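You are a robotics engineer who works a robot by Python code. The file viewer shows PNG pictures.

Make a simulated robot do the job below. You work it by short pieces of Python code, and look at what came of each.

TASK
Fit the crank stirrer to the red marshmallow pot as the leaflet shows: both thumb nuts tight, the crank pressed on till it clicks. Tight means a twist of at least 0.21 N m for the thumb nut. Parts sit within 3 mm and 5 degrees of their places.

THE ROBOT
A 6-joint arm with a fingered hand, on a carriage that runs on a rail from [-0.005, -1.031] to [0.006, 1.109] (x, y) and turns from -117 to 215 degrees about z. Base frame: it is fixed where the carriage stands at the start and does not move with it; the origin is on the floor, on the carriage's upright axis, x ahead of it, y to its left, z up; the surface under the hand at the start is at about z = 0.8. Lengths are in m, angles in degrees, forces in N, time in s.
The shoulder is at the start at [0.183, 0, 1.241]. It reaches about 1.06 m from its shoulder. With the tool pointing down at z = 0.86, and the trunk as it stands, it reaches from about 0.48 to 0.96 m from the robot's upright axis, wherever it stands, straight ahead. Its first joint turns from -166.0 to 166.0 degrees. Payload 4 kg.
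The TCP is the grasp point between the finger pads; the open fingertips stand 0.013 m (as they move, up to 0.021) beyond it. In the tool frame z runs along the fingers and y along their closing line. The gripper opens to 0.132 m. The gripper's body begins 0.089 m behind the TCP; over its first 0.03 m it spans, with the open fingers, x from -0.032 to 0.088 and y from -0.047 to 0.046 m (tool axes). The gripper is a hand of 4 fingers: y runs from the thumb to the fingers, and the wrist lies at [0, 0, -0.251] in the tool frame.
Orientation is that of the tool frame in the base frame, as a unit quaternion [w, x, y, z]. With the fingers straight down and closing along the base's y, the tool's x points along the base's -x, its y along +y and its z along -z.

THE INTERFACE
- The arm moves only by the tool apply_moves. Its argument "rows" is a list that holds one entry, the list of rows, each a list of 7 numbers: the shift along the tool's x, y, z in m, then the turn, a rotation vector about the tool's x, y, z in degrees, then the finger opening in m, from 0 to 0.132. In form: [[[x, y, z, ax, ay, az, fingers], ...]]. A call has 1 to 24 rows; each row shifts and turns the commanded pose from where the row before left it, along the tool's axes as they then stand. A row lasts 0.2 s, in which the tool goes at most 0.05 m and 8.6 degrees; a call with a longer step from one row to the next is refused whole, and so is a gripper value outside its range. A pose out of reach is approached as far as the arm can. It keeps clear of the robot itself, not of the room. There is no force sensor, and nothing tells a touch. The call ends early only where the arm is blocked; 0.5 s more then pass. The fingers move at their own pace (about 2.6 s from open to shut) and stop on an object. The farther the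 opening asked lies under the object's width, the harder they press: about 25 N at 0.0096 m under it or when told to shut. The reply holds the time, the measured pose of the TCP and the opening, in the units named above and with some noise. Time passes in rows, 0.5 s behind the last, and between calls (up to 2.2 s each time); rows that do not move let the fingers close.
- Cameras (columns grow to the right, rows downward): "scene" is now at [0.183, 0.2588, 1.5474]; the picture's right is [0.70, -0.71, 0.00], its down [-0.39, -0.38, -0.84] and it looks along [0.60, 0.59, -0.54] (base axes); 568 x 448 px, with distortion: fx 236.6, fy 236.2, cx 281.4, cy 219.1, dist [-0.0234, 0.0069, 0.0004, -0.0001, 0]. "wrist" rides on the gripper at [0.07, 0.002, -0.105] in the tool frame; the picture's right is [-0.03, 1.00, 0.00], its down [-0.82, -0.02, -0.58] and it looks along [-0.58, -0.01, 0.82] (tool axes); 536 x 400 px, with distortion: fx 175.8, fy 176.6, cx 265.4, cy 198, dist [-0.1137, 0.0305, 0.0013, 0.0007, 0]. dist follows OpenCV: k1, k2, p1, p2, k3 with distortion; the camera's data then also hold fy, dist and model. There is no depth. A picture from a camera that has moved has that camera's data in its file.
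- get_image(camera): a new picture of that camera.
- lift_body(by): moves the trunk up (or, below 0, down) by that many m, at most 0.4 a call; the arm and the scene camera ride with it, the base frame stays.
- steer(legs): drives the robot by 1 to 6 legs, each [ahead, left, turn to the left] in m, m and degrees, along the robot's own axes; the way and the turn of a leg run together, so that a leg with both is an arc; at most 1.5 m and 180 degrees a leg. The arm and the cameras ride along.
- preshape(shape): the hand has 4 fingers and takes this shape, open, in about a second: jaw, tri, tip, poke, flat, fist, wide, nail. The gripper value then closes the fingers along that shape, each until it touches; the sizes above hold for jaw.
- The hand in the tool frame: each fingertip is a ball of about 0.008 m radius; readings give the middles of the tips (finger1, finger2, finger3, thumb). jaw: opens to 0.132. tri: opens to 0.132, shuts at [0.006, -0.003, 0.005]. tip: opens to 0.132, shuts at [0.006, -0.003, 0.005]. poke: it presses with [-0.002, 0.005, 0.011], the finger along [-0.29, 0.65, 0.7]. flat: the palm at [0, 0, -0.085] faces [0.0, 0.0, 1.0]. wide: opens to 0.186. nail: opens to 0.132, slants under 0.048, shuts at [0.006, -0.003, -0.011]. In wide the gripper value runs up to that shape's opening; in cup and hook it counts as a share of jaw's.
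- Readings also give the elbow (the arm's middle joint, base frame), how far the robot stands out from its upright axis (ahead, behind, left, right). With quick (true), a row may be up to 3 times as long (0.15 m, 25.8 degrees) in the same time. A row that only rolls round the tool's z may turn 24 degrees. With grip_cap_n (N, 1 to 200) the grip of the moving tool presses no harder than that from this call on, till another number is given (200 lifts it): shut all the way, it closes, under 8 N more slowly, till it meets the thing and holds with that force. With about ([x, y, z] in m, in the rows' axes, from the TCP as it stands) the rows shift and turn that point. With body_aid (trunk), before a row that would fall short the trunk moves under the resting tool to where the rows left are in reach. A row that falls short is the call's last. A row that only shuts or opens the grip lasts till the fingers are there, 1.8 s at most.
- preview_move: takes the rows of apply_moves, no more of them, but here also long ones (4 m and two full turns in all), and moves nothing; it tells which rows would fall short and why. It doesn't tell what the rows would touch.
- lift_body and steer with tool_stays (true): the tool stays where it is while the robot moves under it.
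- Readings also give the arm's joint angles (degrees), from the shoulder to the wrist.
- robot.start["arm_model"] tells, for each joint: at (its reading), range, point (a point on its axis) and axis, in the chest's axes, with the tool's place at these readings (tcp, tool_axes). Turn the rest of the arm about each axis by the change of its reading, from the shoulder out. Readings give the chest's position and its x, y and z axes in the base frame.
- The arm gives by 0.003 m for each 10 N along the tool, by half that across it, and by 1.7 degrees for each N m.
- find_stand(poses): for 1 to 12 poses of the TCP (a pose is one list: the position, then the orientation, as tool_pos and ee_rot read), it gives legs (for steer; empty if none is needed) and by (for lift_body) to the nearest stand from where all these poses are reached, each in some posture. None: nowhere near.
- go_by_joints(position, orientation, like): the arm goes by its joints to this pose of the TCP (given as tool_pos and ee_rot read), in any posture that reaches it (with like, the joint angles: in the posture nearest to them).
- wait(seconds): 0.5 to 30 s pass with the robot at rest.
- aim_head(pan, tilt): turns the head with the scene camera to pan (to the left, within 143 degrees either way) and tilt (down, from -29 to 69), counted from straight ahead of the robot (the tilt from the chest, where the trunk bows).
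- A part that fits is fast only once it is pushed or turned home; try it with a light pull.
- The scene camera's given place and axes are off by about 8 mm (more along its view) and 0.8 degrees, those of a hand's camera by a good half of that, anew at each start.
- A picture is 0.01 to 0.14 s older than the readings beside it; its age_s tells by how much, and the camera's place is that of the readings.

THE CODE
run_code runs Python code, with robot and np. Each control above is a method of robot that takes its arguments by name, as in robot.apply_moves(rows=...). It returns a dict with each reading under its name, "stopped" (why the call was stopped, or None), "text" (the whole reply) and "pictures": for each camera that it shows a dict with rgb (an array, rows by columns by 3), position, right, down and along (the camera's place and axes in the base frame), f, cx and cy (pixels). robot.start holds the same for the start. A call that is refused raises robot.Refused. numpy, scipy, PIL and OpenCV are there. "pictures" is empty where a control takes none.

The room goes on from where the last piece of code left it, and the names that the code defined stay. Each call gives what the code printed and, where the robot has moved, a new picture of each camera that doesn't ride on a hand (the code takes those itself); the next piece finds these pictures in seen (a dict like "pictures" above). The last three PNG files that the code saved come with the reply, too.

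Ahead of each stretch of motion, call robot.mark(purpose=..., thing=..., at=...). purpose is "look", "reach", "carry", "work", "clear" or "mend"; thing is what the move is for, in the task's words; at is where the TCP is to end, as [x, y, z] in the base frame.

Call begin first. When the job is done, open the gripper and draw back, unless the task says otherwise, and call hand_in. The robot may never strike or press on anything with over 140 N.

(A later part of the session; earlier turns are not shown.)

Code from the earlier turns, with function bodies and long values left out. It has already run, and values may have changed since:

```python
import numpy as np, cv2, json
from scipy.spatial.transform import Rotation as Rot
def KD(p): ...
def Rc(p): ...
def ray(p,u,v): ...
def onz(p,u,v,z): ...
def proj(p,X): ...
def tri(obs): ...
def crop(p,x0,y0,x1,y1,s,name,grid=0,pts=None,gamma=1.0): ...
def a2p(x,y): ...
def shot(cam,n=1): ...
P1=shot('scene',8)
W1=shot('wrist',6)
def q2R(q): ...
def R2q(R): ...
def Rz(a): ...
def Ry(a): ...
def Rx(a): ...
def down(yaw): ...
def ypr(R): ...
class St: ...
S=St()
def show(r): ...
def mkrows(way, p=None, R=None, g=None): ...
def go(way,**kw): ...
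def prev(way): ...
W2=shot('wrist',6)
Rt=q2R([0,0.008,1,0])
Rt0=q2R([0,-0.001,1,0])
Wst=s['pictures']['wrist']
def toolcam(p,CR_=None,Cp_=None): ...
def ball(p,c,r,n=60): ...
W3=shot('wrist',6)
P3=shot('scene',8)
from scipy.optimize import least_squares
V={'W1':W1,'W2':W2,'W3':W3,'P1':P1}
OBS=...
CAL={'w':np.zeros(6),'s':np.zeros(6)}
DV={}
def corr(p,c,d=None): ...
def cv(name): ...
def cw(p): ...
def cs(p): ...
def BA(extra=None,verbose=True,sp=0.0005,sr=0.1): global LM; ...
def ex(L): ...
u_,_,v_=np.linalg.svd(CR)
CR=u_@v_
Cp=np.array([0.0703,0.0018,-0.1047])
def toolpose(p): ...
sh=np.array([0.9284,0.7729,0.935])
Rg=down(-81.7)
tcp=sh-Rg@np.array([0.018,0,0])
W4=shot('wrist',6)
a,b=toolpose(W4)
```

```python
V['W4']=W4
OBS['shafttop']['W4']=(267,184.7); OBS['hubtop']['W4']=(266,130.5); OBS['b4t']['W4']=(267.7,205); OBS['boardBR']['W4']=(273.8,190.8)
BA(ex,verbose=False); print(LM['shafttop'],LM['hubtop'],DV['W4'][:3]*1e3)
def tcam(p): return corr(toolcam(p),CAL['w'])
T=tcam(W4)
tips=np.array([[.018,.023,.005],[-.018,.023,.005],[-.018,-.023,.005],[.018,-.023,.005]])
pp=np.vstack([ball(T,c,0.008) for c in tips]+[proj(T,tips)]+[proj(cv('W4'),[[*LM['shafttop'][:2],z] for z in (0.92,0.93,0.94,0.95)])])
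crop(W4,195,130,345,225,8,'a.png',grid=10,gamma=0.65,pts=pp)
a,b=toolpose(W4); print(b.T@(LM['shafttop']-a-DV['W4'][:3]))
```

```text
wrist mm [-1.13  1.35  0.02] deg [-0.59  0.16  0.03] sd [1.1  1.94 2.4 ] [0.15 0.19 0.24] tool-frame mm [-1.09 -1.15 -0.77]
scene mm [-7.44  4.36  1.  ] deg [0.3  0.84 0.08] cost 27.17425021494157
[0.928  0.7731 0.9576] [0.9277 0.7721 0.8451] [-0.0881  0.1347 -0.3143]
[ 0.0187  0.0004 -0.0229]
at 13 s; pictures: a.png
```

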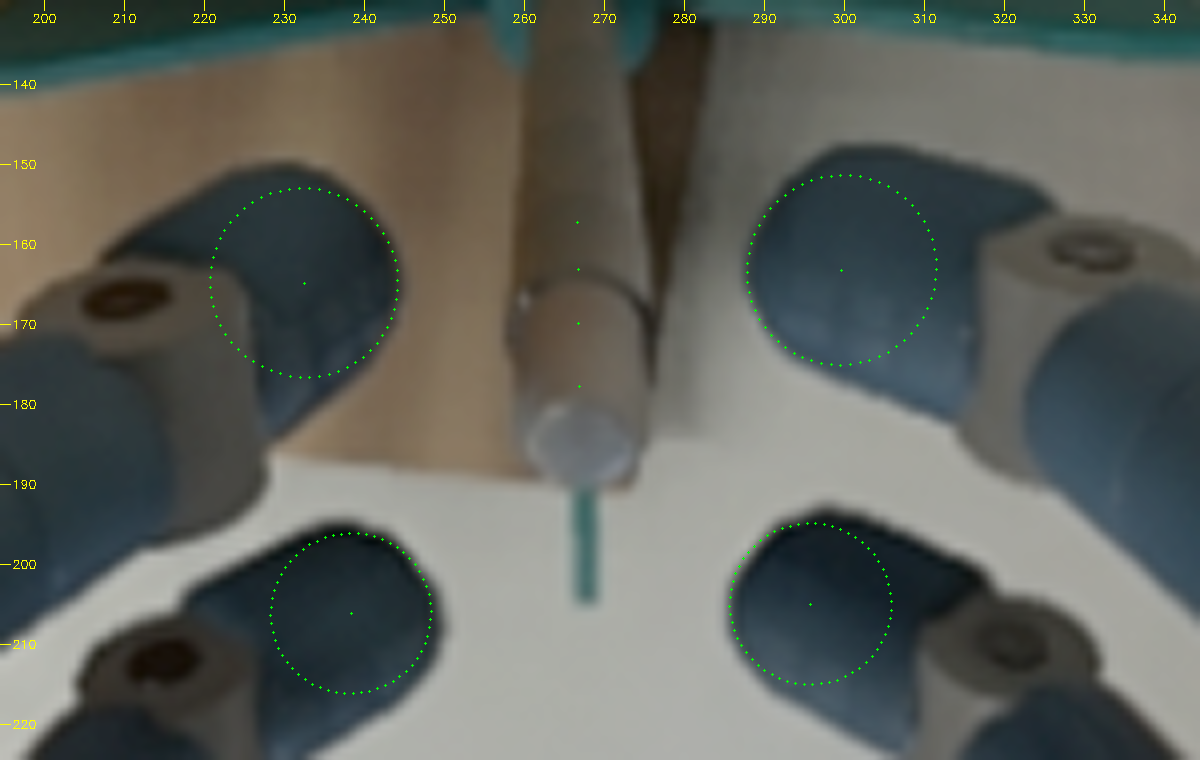

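```python
r=go([(None,None,0.0,1)],grip_cap_n=15)
W5=shot('wrist',6); crop(W5,165,20,375,225,6,'a.png',grid=10,gamma=0.65)
```

```text
t 14.0 pos [0.9325, 0.7555, 0.9335] err mm [ 1.5  0.4 -1.5] ypr [-81.65   0.06  -0.25] cmd [-81.7   0.   -0. ] open 0.005 stop None
   j [10.5, 71.1, 0.0, 49.2, -0.3, 59.9, -19.6] tips [[0.0183, 0.0129, 0.0053], [-0.0181, 0.0064, 0.0062], [-0.0174, -0.0069, 0.0055], [0.0175, -0.0128, 0.0054]]
at 14 s; pictures: scene, a.png
```

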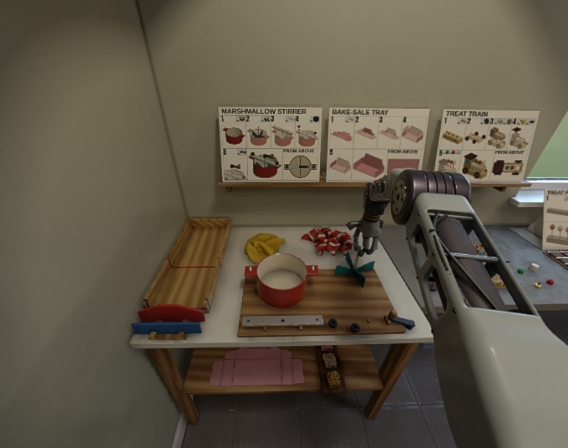

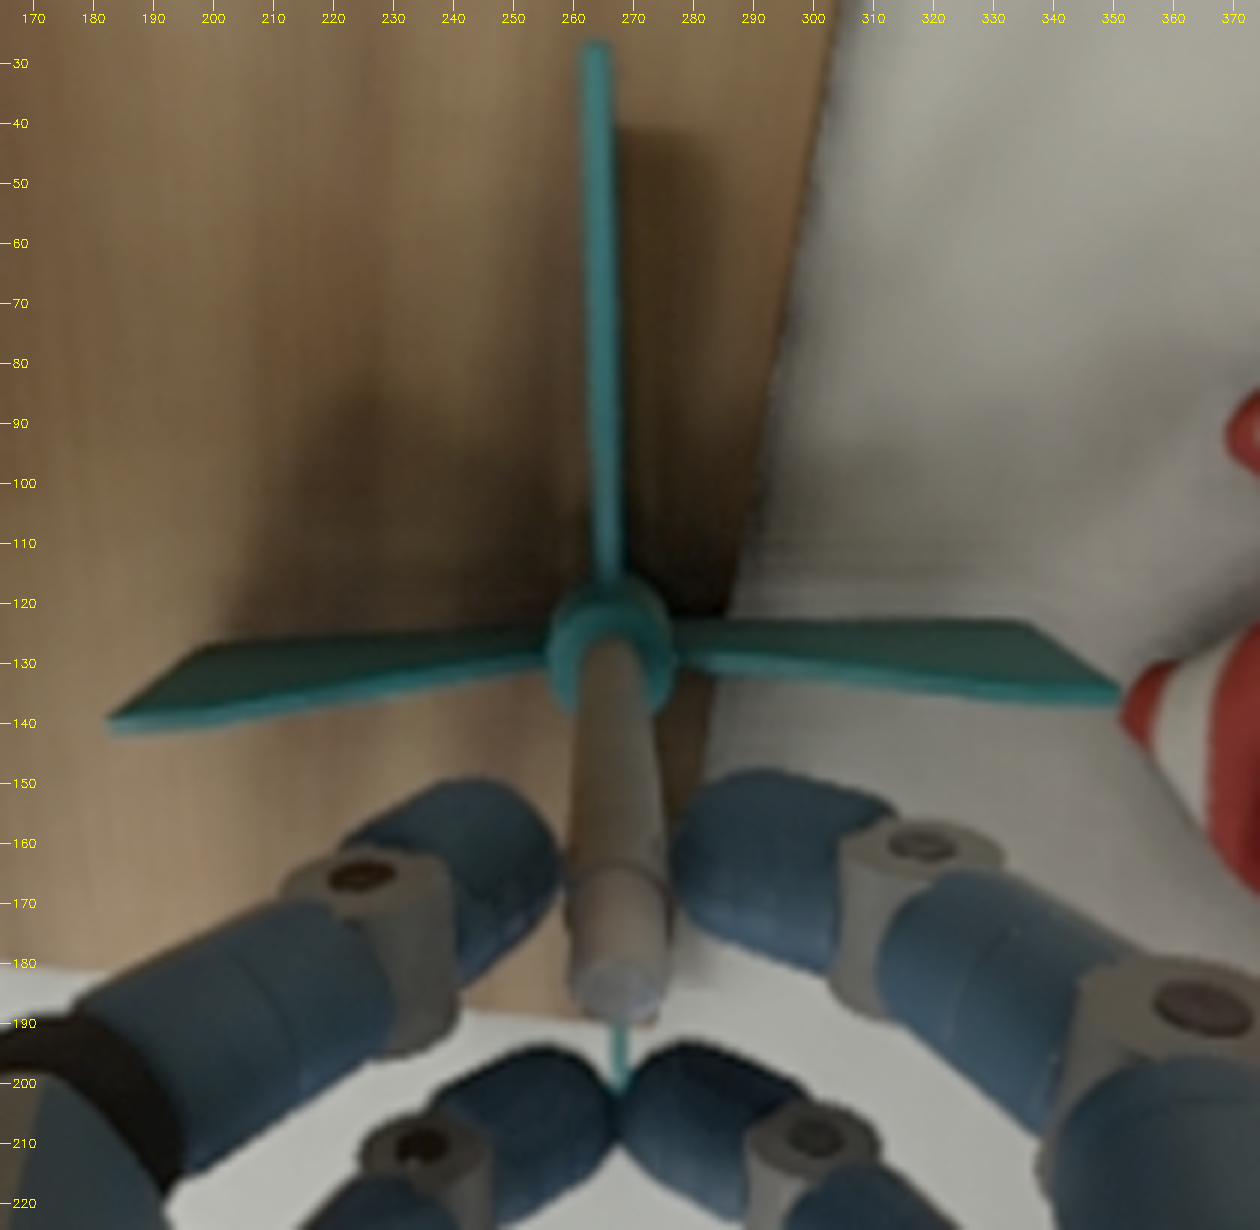

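```python
from scipy.ndimage import map_coordinates
def redness(p):
    im=p['rgb'].astype(float); return (im[...,0]-im[...,1])/(im[...,0]+im[...,1]+20)
def circ(c,r,t): return np.c_[c[0]+r*np.cos(t),c[1]+r*np.sin(t),np.full(len(t),c[2])]
t=np.linspace(0,2*np.pi,120,endpoint=False)
c0=np.array([0.854,1.083,0.911])
for nm,fn,box,sc in (('W1','a.png',(270,115,450,240),7),('W2','b.png',(355,85,536,230),7),('P1','c.png',(240,245,325,310),14)):
    q=cv(nm)
    pp=np.vstack([proj(q,circ(c0,0.092,t)),proj(q,[c0+[0,dy,dz] for dy in(-.115,.115) for dz in (0,0.02)])])
    crop(q,*box,sc,fn,grid=10,pts=pp,gamma=0.7)
```

```text
at 14 s; pictures: a.png, b.png, c.png
```

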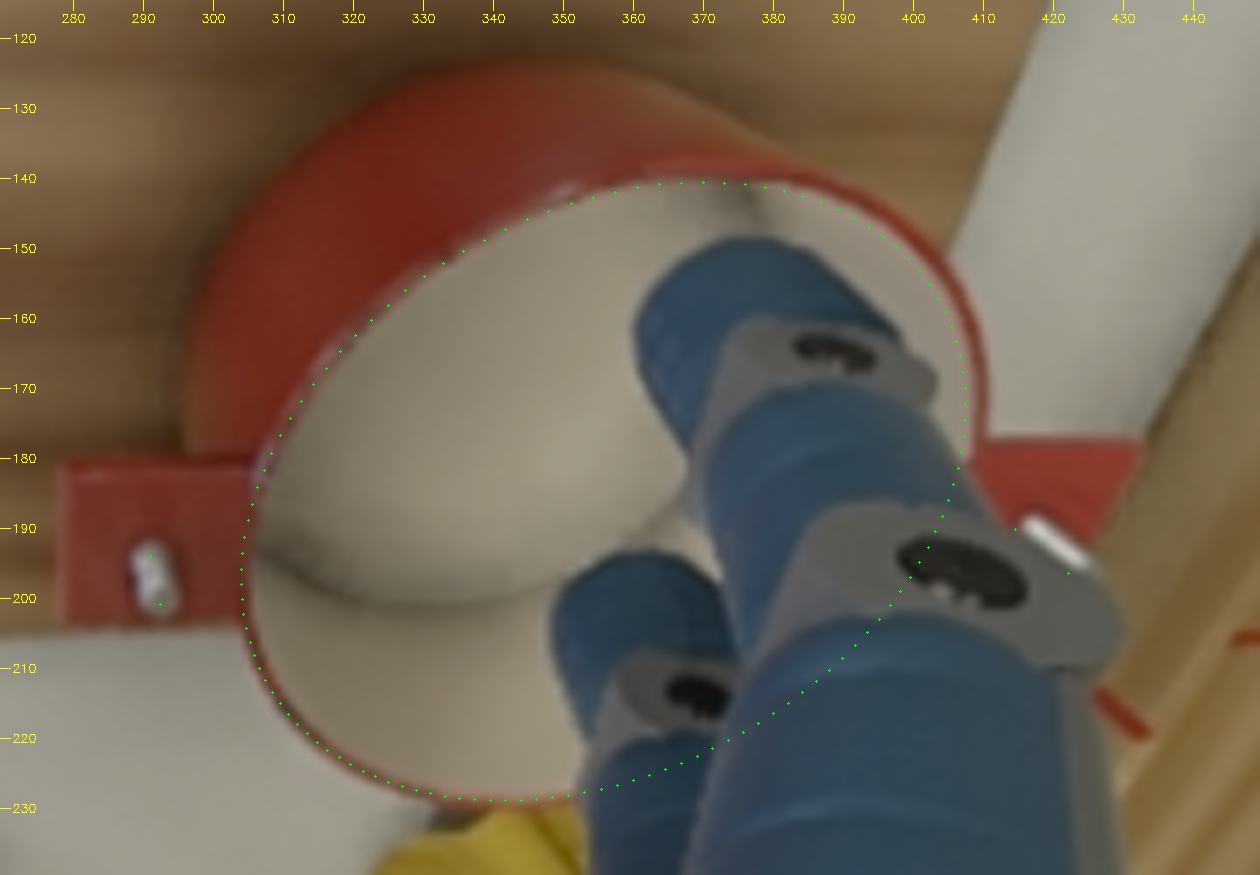

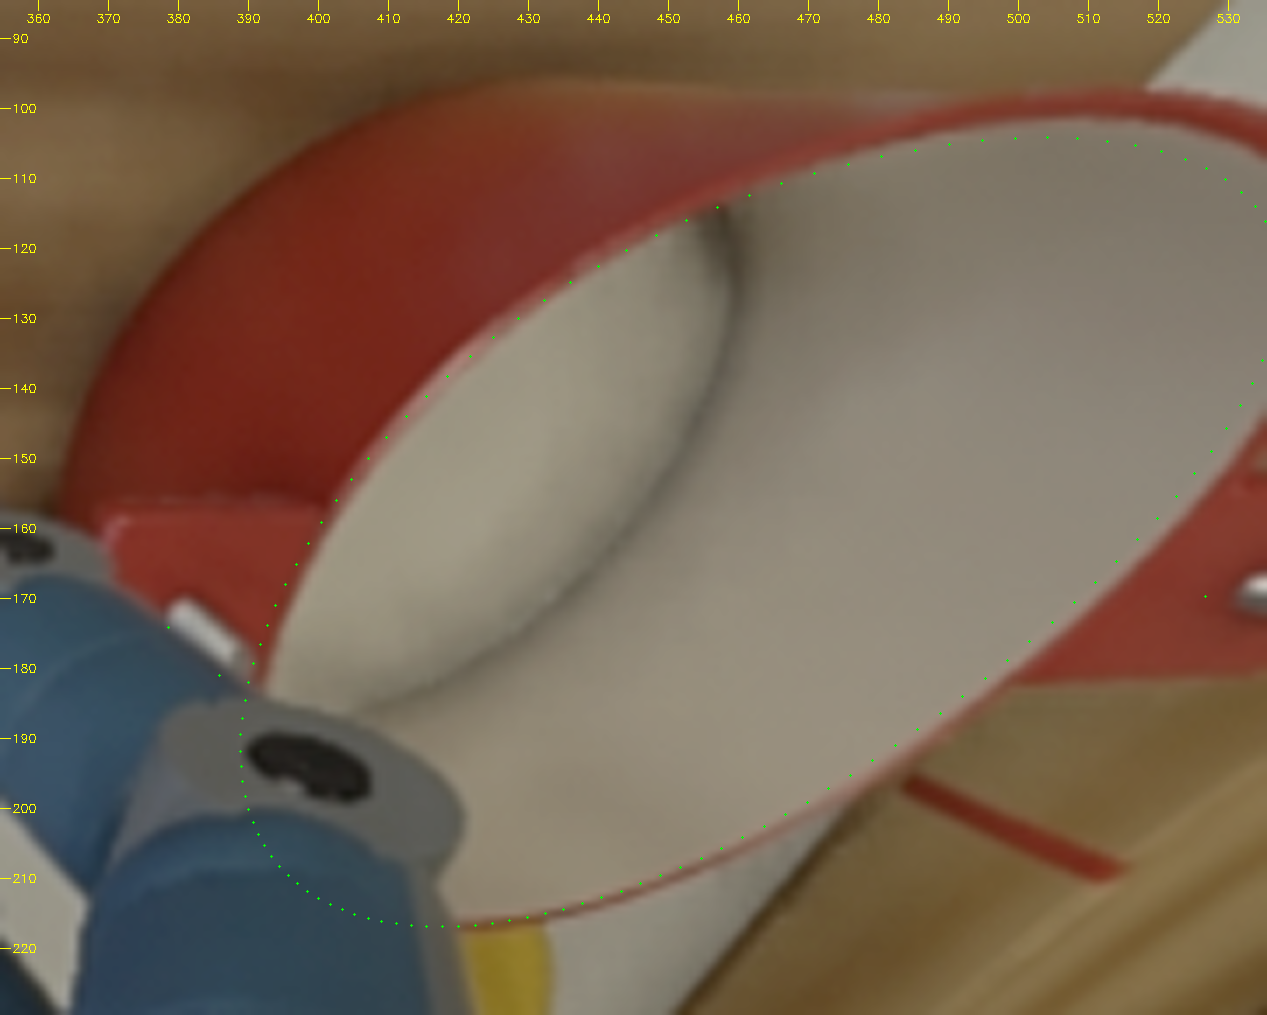

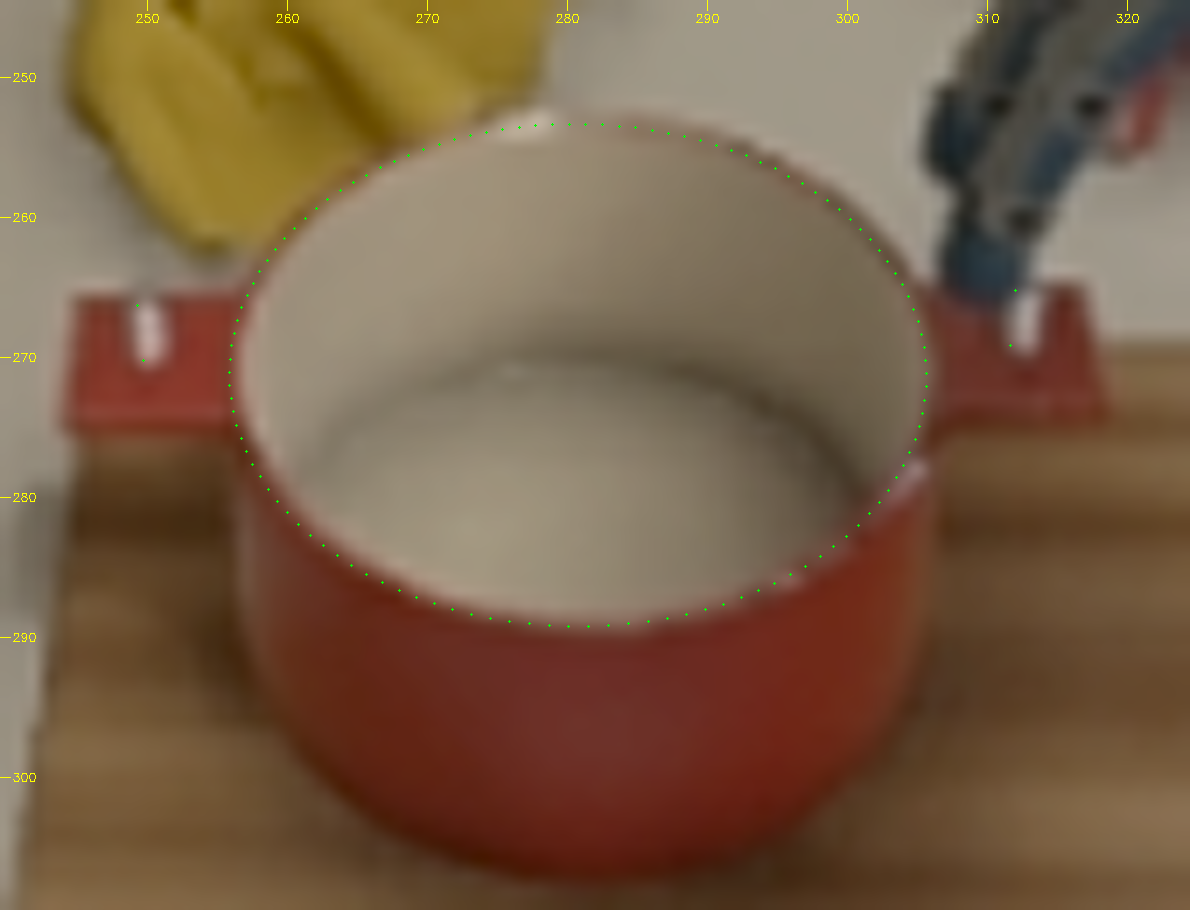

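```python
pot=np.array([0.854,1.082])
Rp=down(-90.3)
tp=np.r_[pot,1.055]-Rp@np.array([0.018,0,0])
robot.mark(purpose='carry',thing='paddle',at=[float(tp[0]),float(tp[1]),0.938])
p0=S.p.copy()
way=[(p0+[0,0,0.01],None,None,1),(p0+[-0.003,0.003,0.04],None,None,1),(p0+[-0.02,0.03,0.11],down(-83),None,2),(p0+[-0.035,0.065,0.135],down(-84.5),None,1),([0.86,1.01,1.07],down(-89.5),None,5),([tp[0]+0.001,tp[1]-0.015,1.068],Rp,None,2),(tp,Rp,None,2)]
prev(way)
r=go(way)
W6=shot('wrist',6); crop(W6,0,0,536,400,2.5,'w.png',grid=50)
a,b=toolpose(W6); print(a,ypr(b))
```

```text
every row is in reach
fingertips at the last pose, as now bent (base frame): [[0.867, 1.082, 1.05], [0.859, 1.046, 1.049], [0.846, 1.047, 1.05], [0.841, 1.083, 1.05]]
t 17.2 pos [0.8537, 1.0635, 1.0563] err mm [-0.2 -0.5  1.3] ypr [-90.49   0.08  -0.08] cmd [-90.3   0.   -0. ] open 0.0052 stop None
   j [-14.2, 49.7, 0.0, 74.3, -0.1, 56.1, 13.8] tips [[0.0179, 0.0112, 0.0056], [-0.0181, 0.0053, 0.0043], [-0.0187, -0.0053, 0.0039], [0.0177, -0.0107, 0.0046]]
[0.8521 1.0639 1.0571] [-90.3493  -0.0547  -0.0917]
at 17 s; pictures: scene, w.png
```

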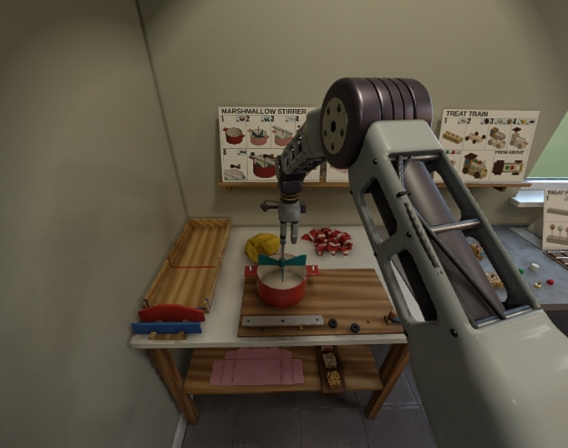

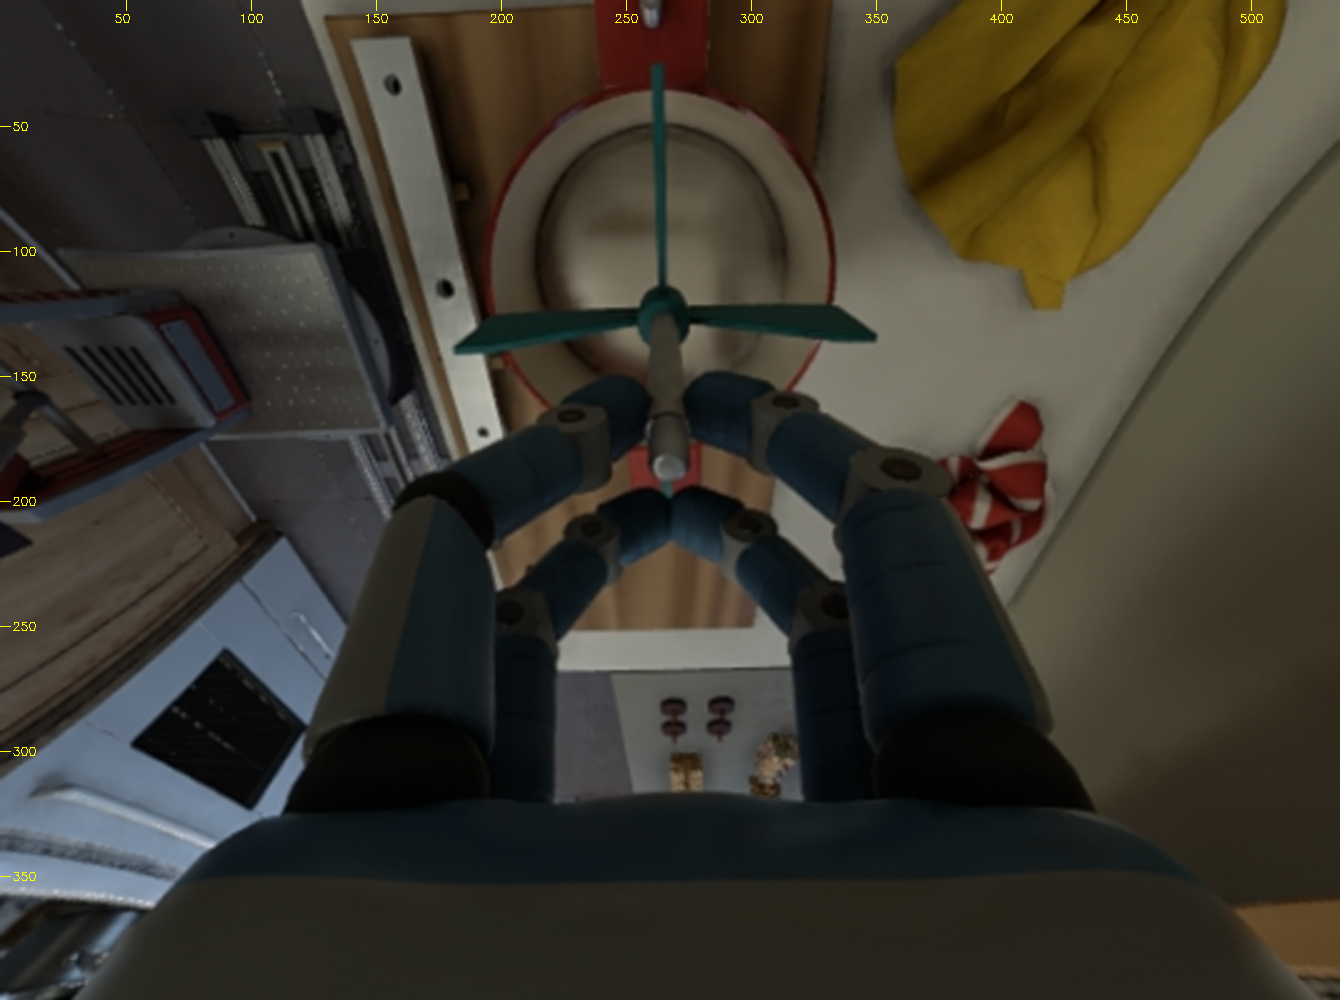

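```python
crop(W6,120,0,360,200,6,'a.png',grid=10,gamma=0.6)
crop(W6,200,160,330,275,9,'b.png',grid=10,gamma=0.6)
P6=shot('scene',8); crop(P6,235,225,330,335,11,'c.png',grid=10,gamma=0.7)
```

```text
at 17 s; pictures: a.png, b.png, c.png
```

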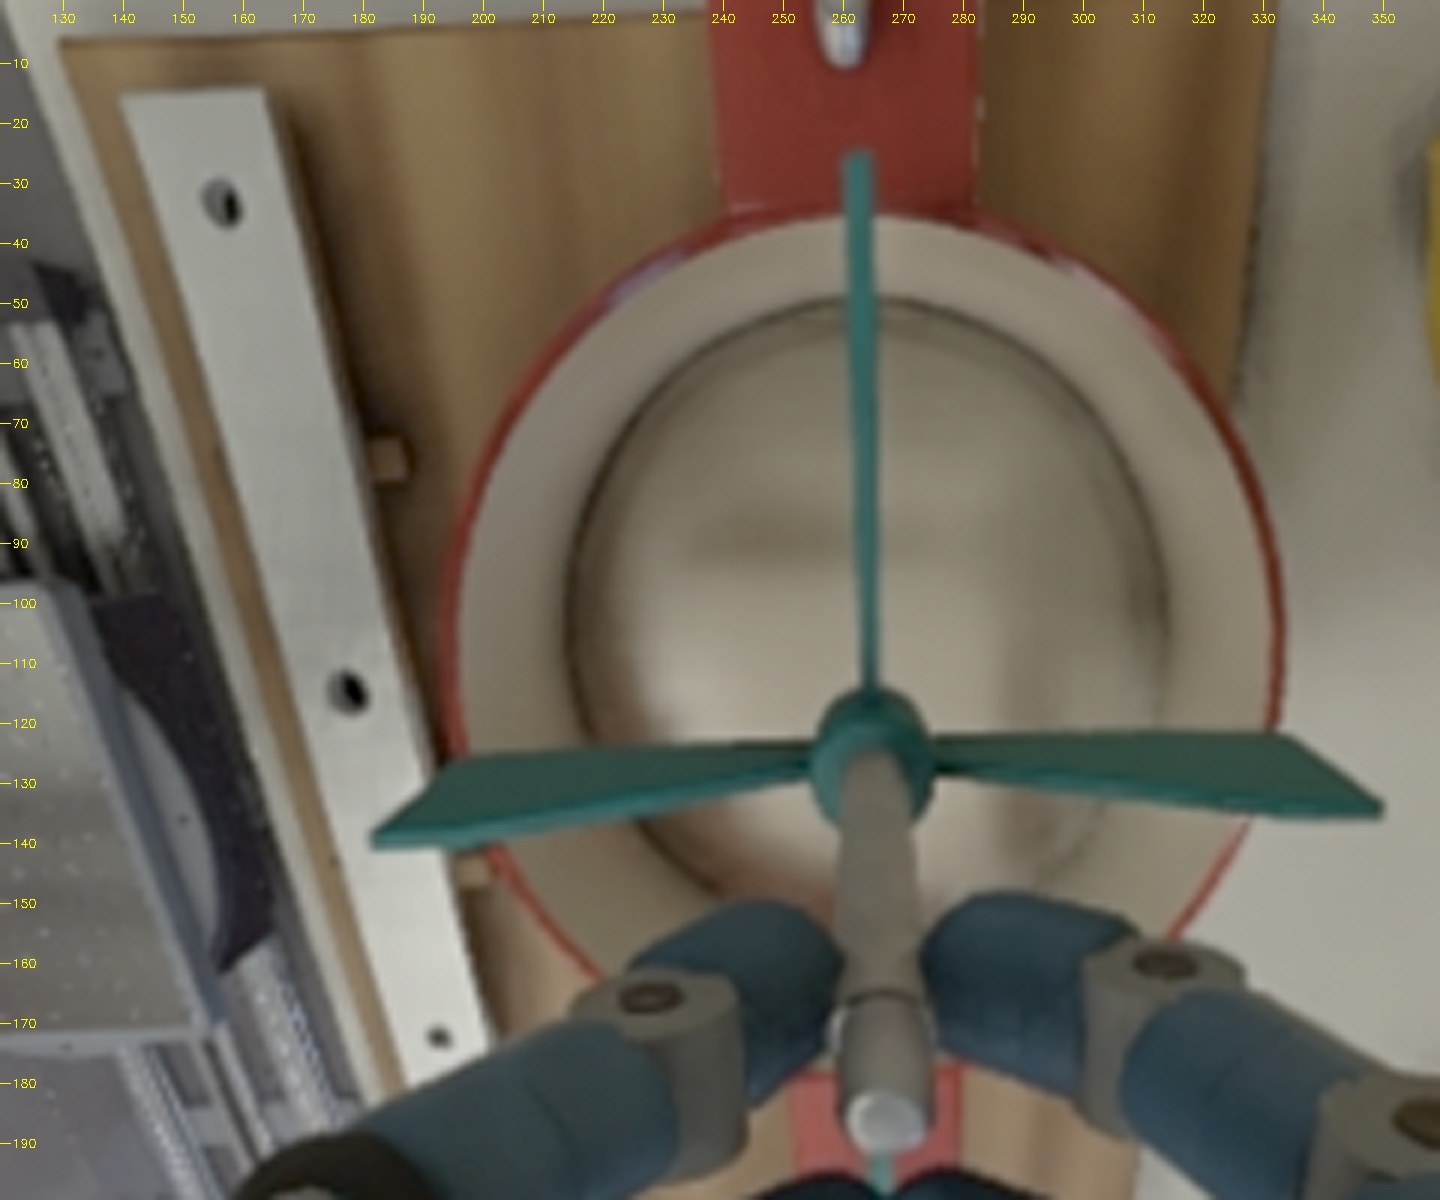

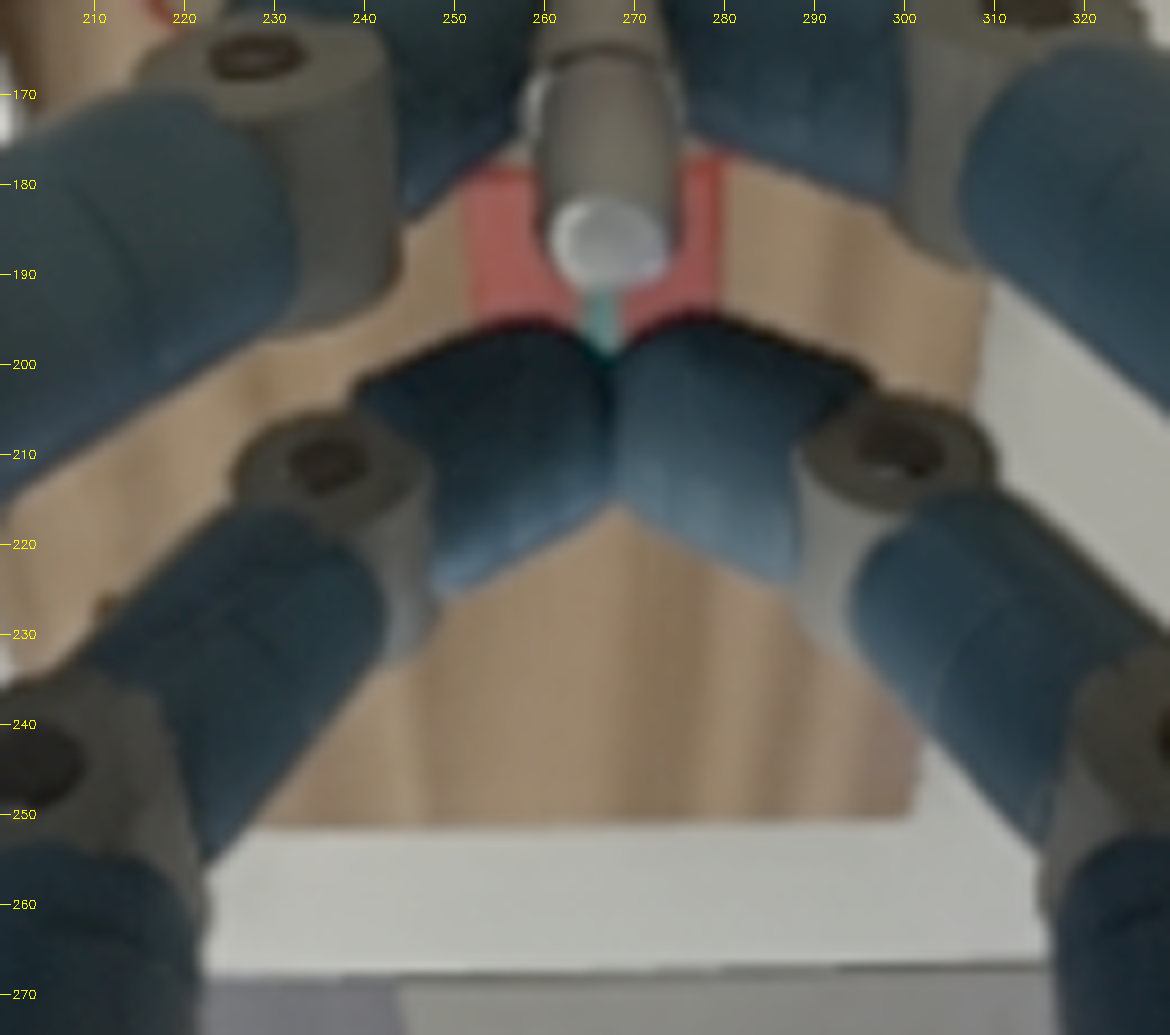

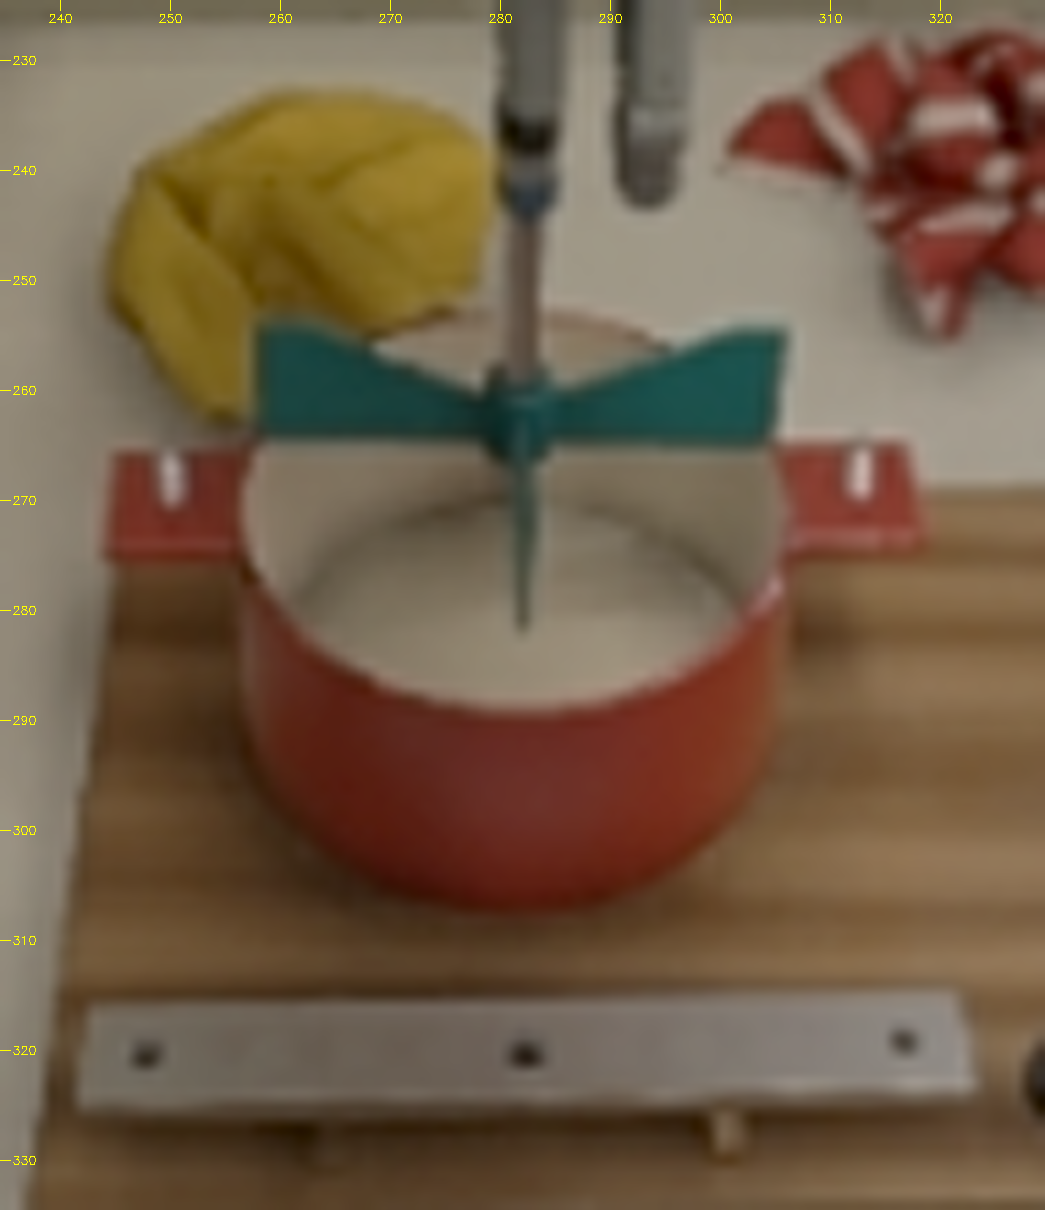

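```python
V['W6']=W6
OBS['hL']['W6']=(156.5,33.3); OBS['hC']['W6']=(177.5,115); OBS['hR']['W6']=(192.6,172.3); OBS['boardFL']['W6']=(129,6); OBS['boardBR']['W6']=(300.7,250.5)
OBS['sLtop']={'W6':(260.5,7.0),'P1':(250,265.6),'W1':(424.3,195)}
OBS['sRtop']={'W2':(387.8,178.8),'P1':(312.9,264.8),'W1':(292.5,200.5)}
def ex2(L): return ex(L)+[(L['sLtop'][2]-L['sRtop'][2])/0.0004]
BA(ex2)
def edges(q,P3,Pn,img,sign,w=4,thr=0.03):
    # search along image normal from P3 toward Pn for strongest gradient of sign
    a=proj(q,P3); b=proj(q,Pn); out=[]
    tg=np.gradient(a,axis=0)
    for i,(u,n) in enumerate(zip(a,b-a)):
        nn=np.array([tg[i,1],-tg[i,0]]); nn/=np.linalg.norm(nn); nn*=np.sign(nn@n)
        ss=np.arange(-w,w+.01,0.1); pp=u+np.outer(ss,nn)
        if pp.min()<1 or pp[:,0].max()>img.shape[1]-2 or pp[:,1].max()>img.shape[0]-2: continue
        val=map_coordinates(img,[pp[:,1],pp[:,0]],order=3); g=sign*np.gradient(val,ss); k=np.argmax(g)
        if 3<k<len(ss)-4 and g[k]>thr: out.append(pp[k])
    return np.array(out)
def fitcirc(E,c,r,fixz=False,fixr=False):
    def f(x):
        res=[]
        for q,e in E:
            z=c[2] if fixz else x[2]
            X=np.array([onz(q,u,v,z) for u,v in e]); res.append((np.linalg.norm(X[:,:2]-x[:2],axis=1)-(r if fixr else x[3]))*1e3)
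        return np.concatenate(res)
    sol=least_squares(f,np.r_[c,r],x_scale=1e-3,loss='cauchy',f_scale=0.5); return sol.x,np.median(abs(sol.fun)),len(sol.fun)
E=[]
c0=np.array([0.854,1.082,0.914])
for nm in ('W1','W2','W6'):
    q=cv(nm); e=edges(q,circ(c0,0.091,t),circ(c0,0.095,t),q['rgb'][...,1].astype(float),-1,w=3,thr=8); E.append((q,e))
print(fitcirc(E,c0,0.091))
x,_,_=fitcirc(E,c0,0.091)
print(fitcirc(E[2:],x[:3],0.091,fixz=True))
# paddle in hand
q=cv('W6'); a,b=toolpose(W6); a=a+DV['W6'][:3]
a4,_=toolpose(W4); a4=a4+DV['W4'][:3]; dz=a[2]-a4[2]
print('top',onz(q,267.2,186.2,LM['shafttop'][2]+dz),'hub',onz(q,264.9,129.5,LM['hubtop'][2]+dz))
zb=LM['b2t'][2]+dz
for uv in [(262.4,24.7),(181.3,139.7),(350,134.7)]: print(onz(q,*uv,zb))
```

```text
wrist mm [-2.21  2.02  0.21] deg [-0.44  0.32  0.16] sd [0.84 1.8  2.39] [0.13 0.13 0.16] tool-frame mm [-1.72 -2.26 -0.99]
scene mm [-10.38   4.87   1.8 ] deg [0.29 1.03 0.07] cost 51.86532816051003
peg [0.695  0.79   0.8253] [0.8 0.8 3.2]
n1 [0.6858 0.916  0.8308] [0.9 0.9 3.1]
n2 [0.6669 0.8456 0.8307] [0.8 0.8 3.1]
hR [0.696  0.9675 0.8352] [0.9 0.9 3.2]
hC [0.6965 1.0829 0.8353] [1.1 1.  3.2]
hL [0.697  1.1979 0.8353] [1.4 1.3 3.2]
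boardFR [0.6563 0.6785 0.8137] [0.9 1.2 3.3]
boardFL [0.6589 1.2305 0.8137] [1.5 1.5 3.2]
boardBR [0.9517 0.6757 0.8139] [0.8 1.1 3.3]
knob [0.6949 0.7126 0.8663] [0.8 0.8 3.1]
b1 [0.8445 0.7606 0.8188] [0.7 0.7 3.3]
b2t [0.9149 0.8572 0.8665] [0.8 0.7 3.2]
b3t [1.0119 0.7844 0.8663] [1.2 0.8 3.3]
b4t [0.9398 0.6874 0.8663] [0.8 1.1 3.3]
shafttop [0.9274 0.7725 0.9575] [0.7 0.7 3.1]
hubtop [0.9274 0.7717 0.8443] [0.7 0.7 3.4]
crk1 [0.6671 0.6435 0.827 ] [1.  1.2 3.3]
crk2 [0.6886 0.6399 0.828 ] [0.9 1.1 3.3]
sLtop [0.8499 1.1923 0.9358] [1.1 1.1 3.2]
sRtop [0.8489 0.9662 0.9358] [1.  1.  3.2]
W1 [-0.  -0.3  0. ] [-0.    0.03 -0.15] {'sLtop': [-1.9, 0.8]}
W2 [0.1 0.3 0.4] [ 0.03 -0.03 -0.04] {'b2t': [0.1, -0.9]}
W3 [ 0.1 -0.2  0.1] [-0.05  0.05  0.05] {}
P1 [-0.  0. -0.] [-0.01 -0.01 -0.01] {'sLtop': [0.7, 0.4]}
W4 [-0.   0.2 -0.3] [0.03 0.   0.  ] {}
W6 [-0.1  0.  -0.1] [-0.01 -0.05  0.14] {}
(array([0.8508, 1.0827, 0.9148, 0.0909]), np.float64(0.34603720902848245), 198)
(array([0.85  , 1.0835, 0.914 , 0.0905]), np.float64(0.12959117680928084), 42)
top [0.852  1.081  1.0797] hub [0.8513 1.0831 0.9665]
[0.8517 1.1683 0.9887]
[0.7664 1.0829 0.9887]
[0.9366 1.0827 0.9887]
at 17 s; pictures: none, as the robot has not moved
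```

```python
del OBS['sLtop']['W1']
tp2=S.p+np.array([-0.0013,0.0005,0]); tp2[2]=0.949
r=go([([tp2[0],tp2[1],1.04],None,None,1),([tp2[0],tp2[1],0.965],None,None,3),(tp2,None,None,2)])
W7=shot('wrist',6); crop(W7,130,0,400,225,5,'a.png',grid=10,gamma=0.6)
a,b=toolpose(W7); print(a,ypr(b))
```

```text
t 18.9 pos [0.8589, 1.0678, 0.9641] err mm [ 6.3  3.3 15.1] ypr [-90.48  -0.33   1.13] cmd [-90.3   0.   -0. ] open 0.0043 stop None
   j [-14.0, 57.7, 0.0, 73.7, 1.3, 48.0, 12.8] tips [[0.0183, -0.0046, -0.0039], [-0.0182, 0.0074, 0.0056], [-0.0179, -0.007, 0.0053], [0.0191, -0.0163, 0.0058]]
[0.8583 1.0674 0.9652] [-90.5352  -0.3849   1.0071]
at 19 s; pictures: scene, a.png
```

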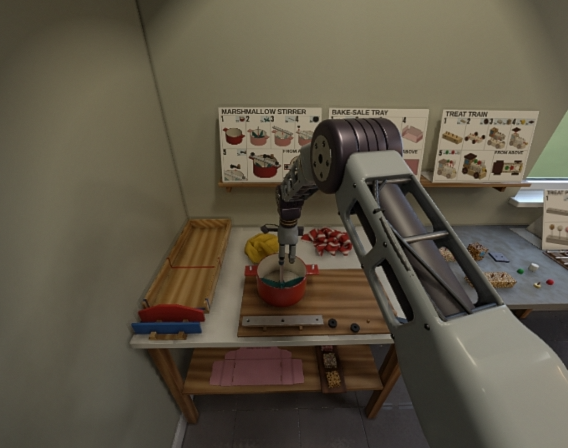

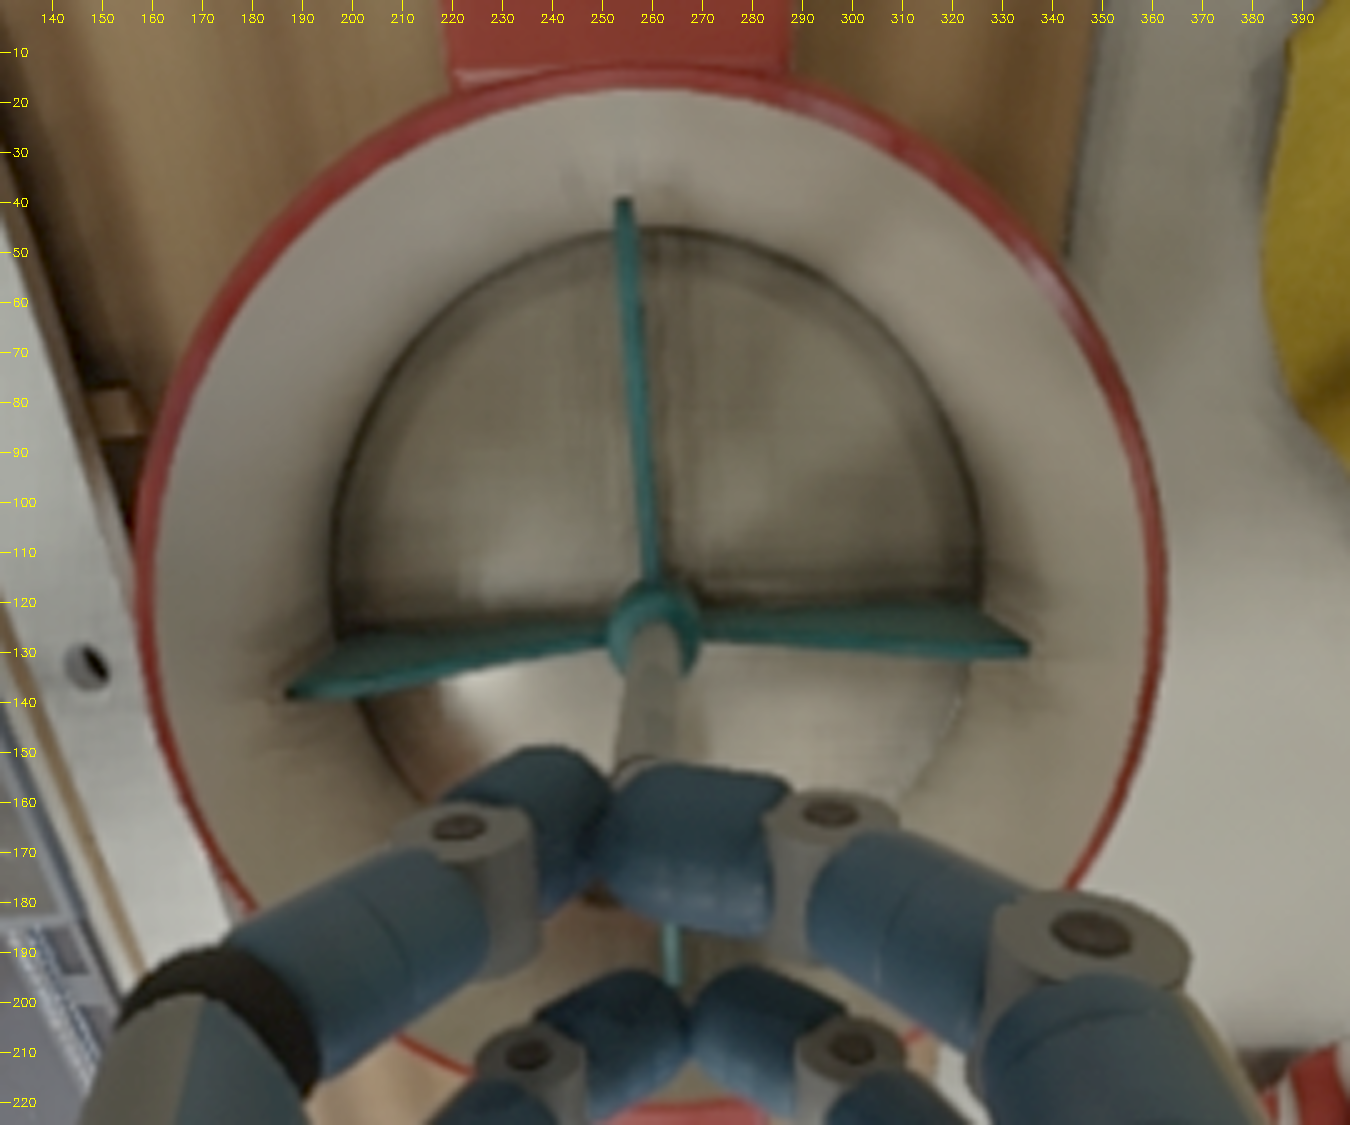

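```python
robot.mark(purpose='mend',thing='paddle',at=[float(S.p[0]),float(S.p[1]),0.99])
r=go([(S.p+[0,0,0.015],None,None,1),(S.p+[0,0,0.027],None,None,1),(S.p+[0,0,0.041],None,0.04,2)])
W8=shot('wrist',6); crop(W8,130,0,400,235,5,'a.png',grid=10,gamma=0.6)
a,b=toolpose(W8); print(a,ypr(b))
P8=shot('scene',8); crop(P8,235,225,330,335,11,'c.png',grid=10,gamma=0.7)
```

```text
t 20.2 pos [0.853, 1.0672, 0.9898] err mm [ 0.4  2.7 -0.2] ypr [-90.32   0.    -0.  ] cmd [-90.3   0.   -0. ] open 0.0374 stop None
   j [-14.4, 54.9, 0.0, 75.0, 0.1, 50.0, 13.9] tips [[0.0184, 0.0278, 0.0056], [-0.0187, 0.027, 0.0051], [-0.0179, -0.027, 0.0052], [0.0188, -0.0273, 0.0046]]
[0.8516 1.0658 0.9907] [-90.3734  -0.0568  -0.0854]
at 20 s; pictures: scene, a.png, c.png
```

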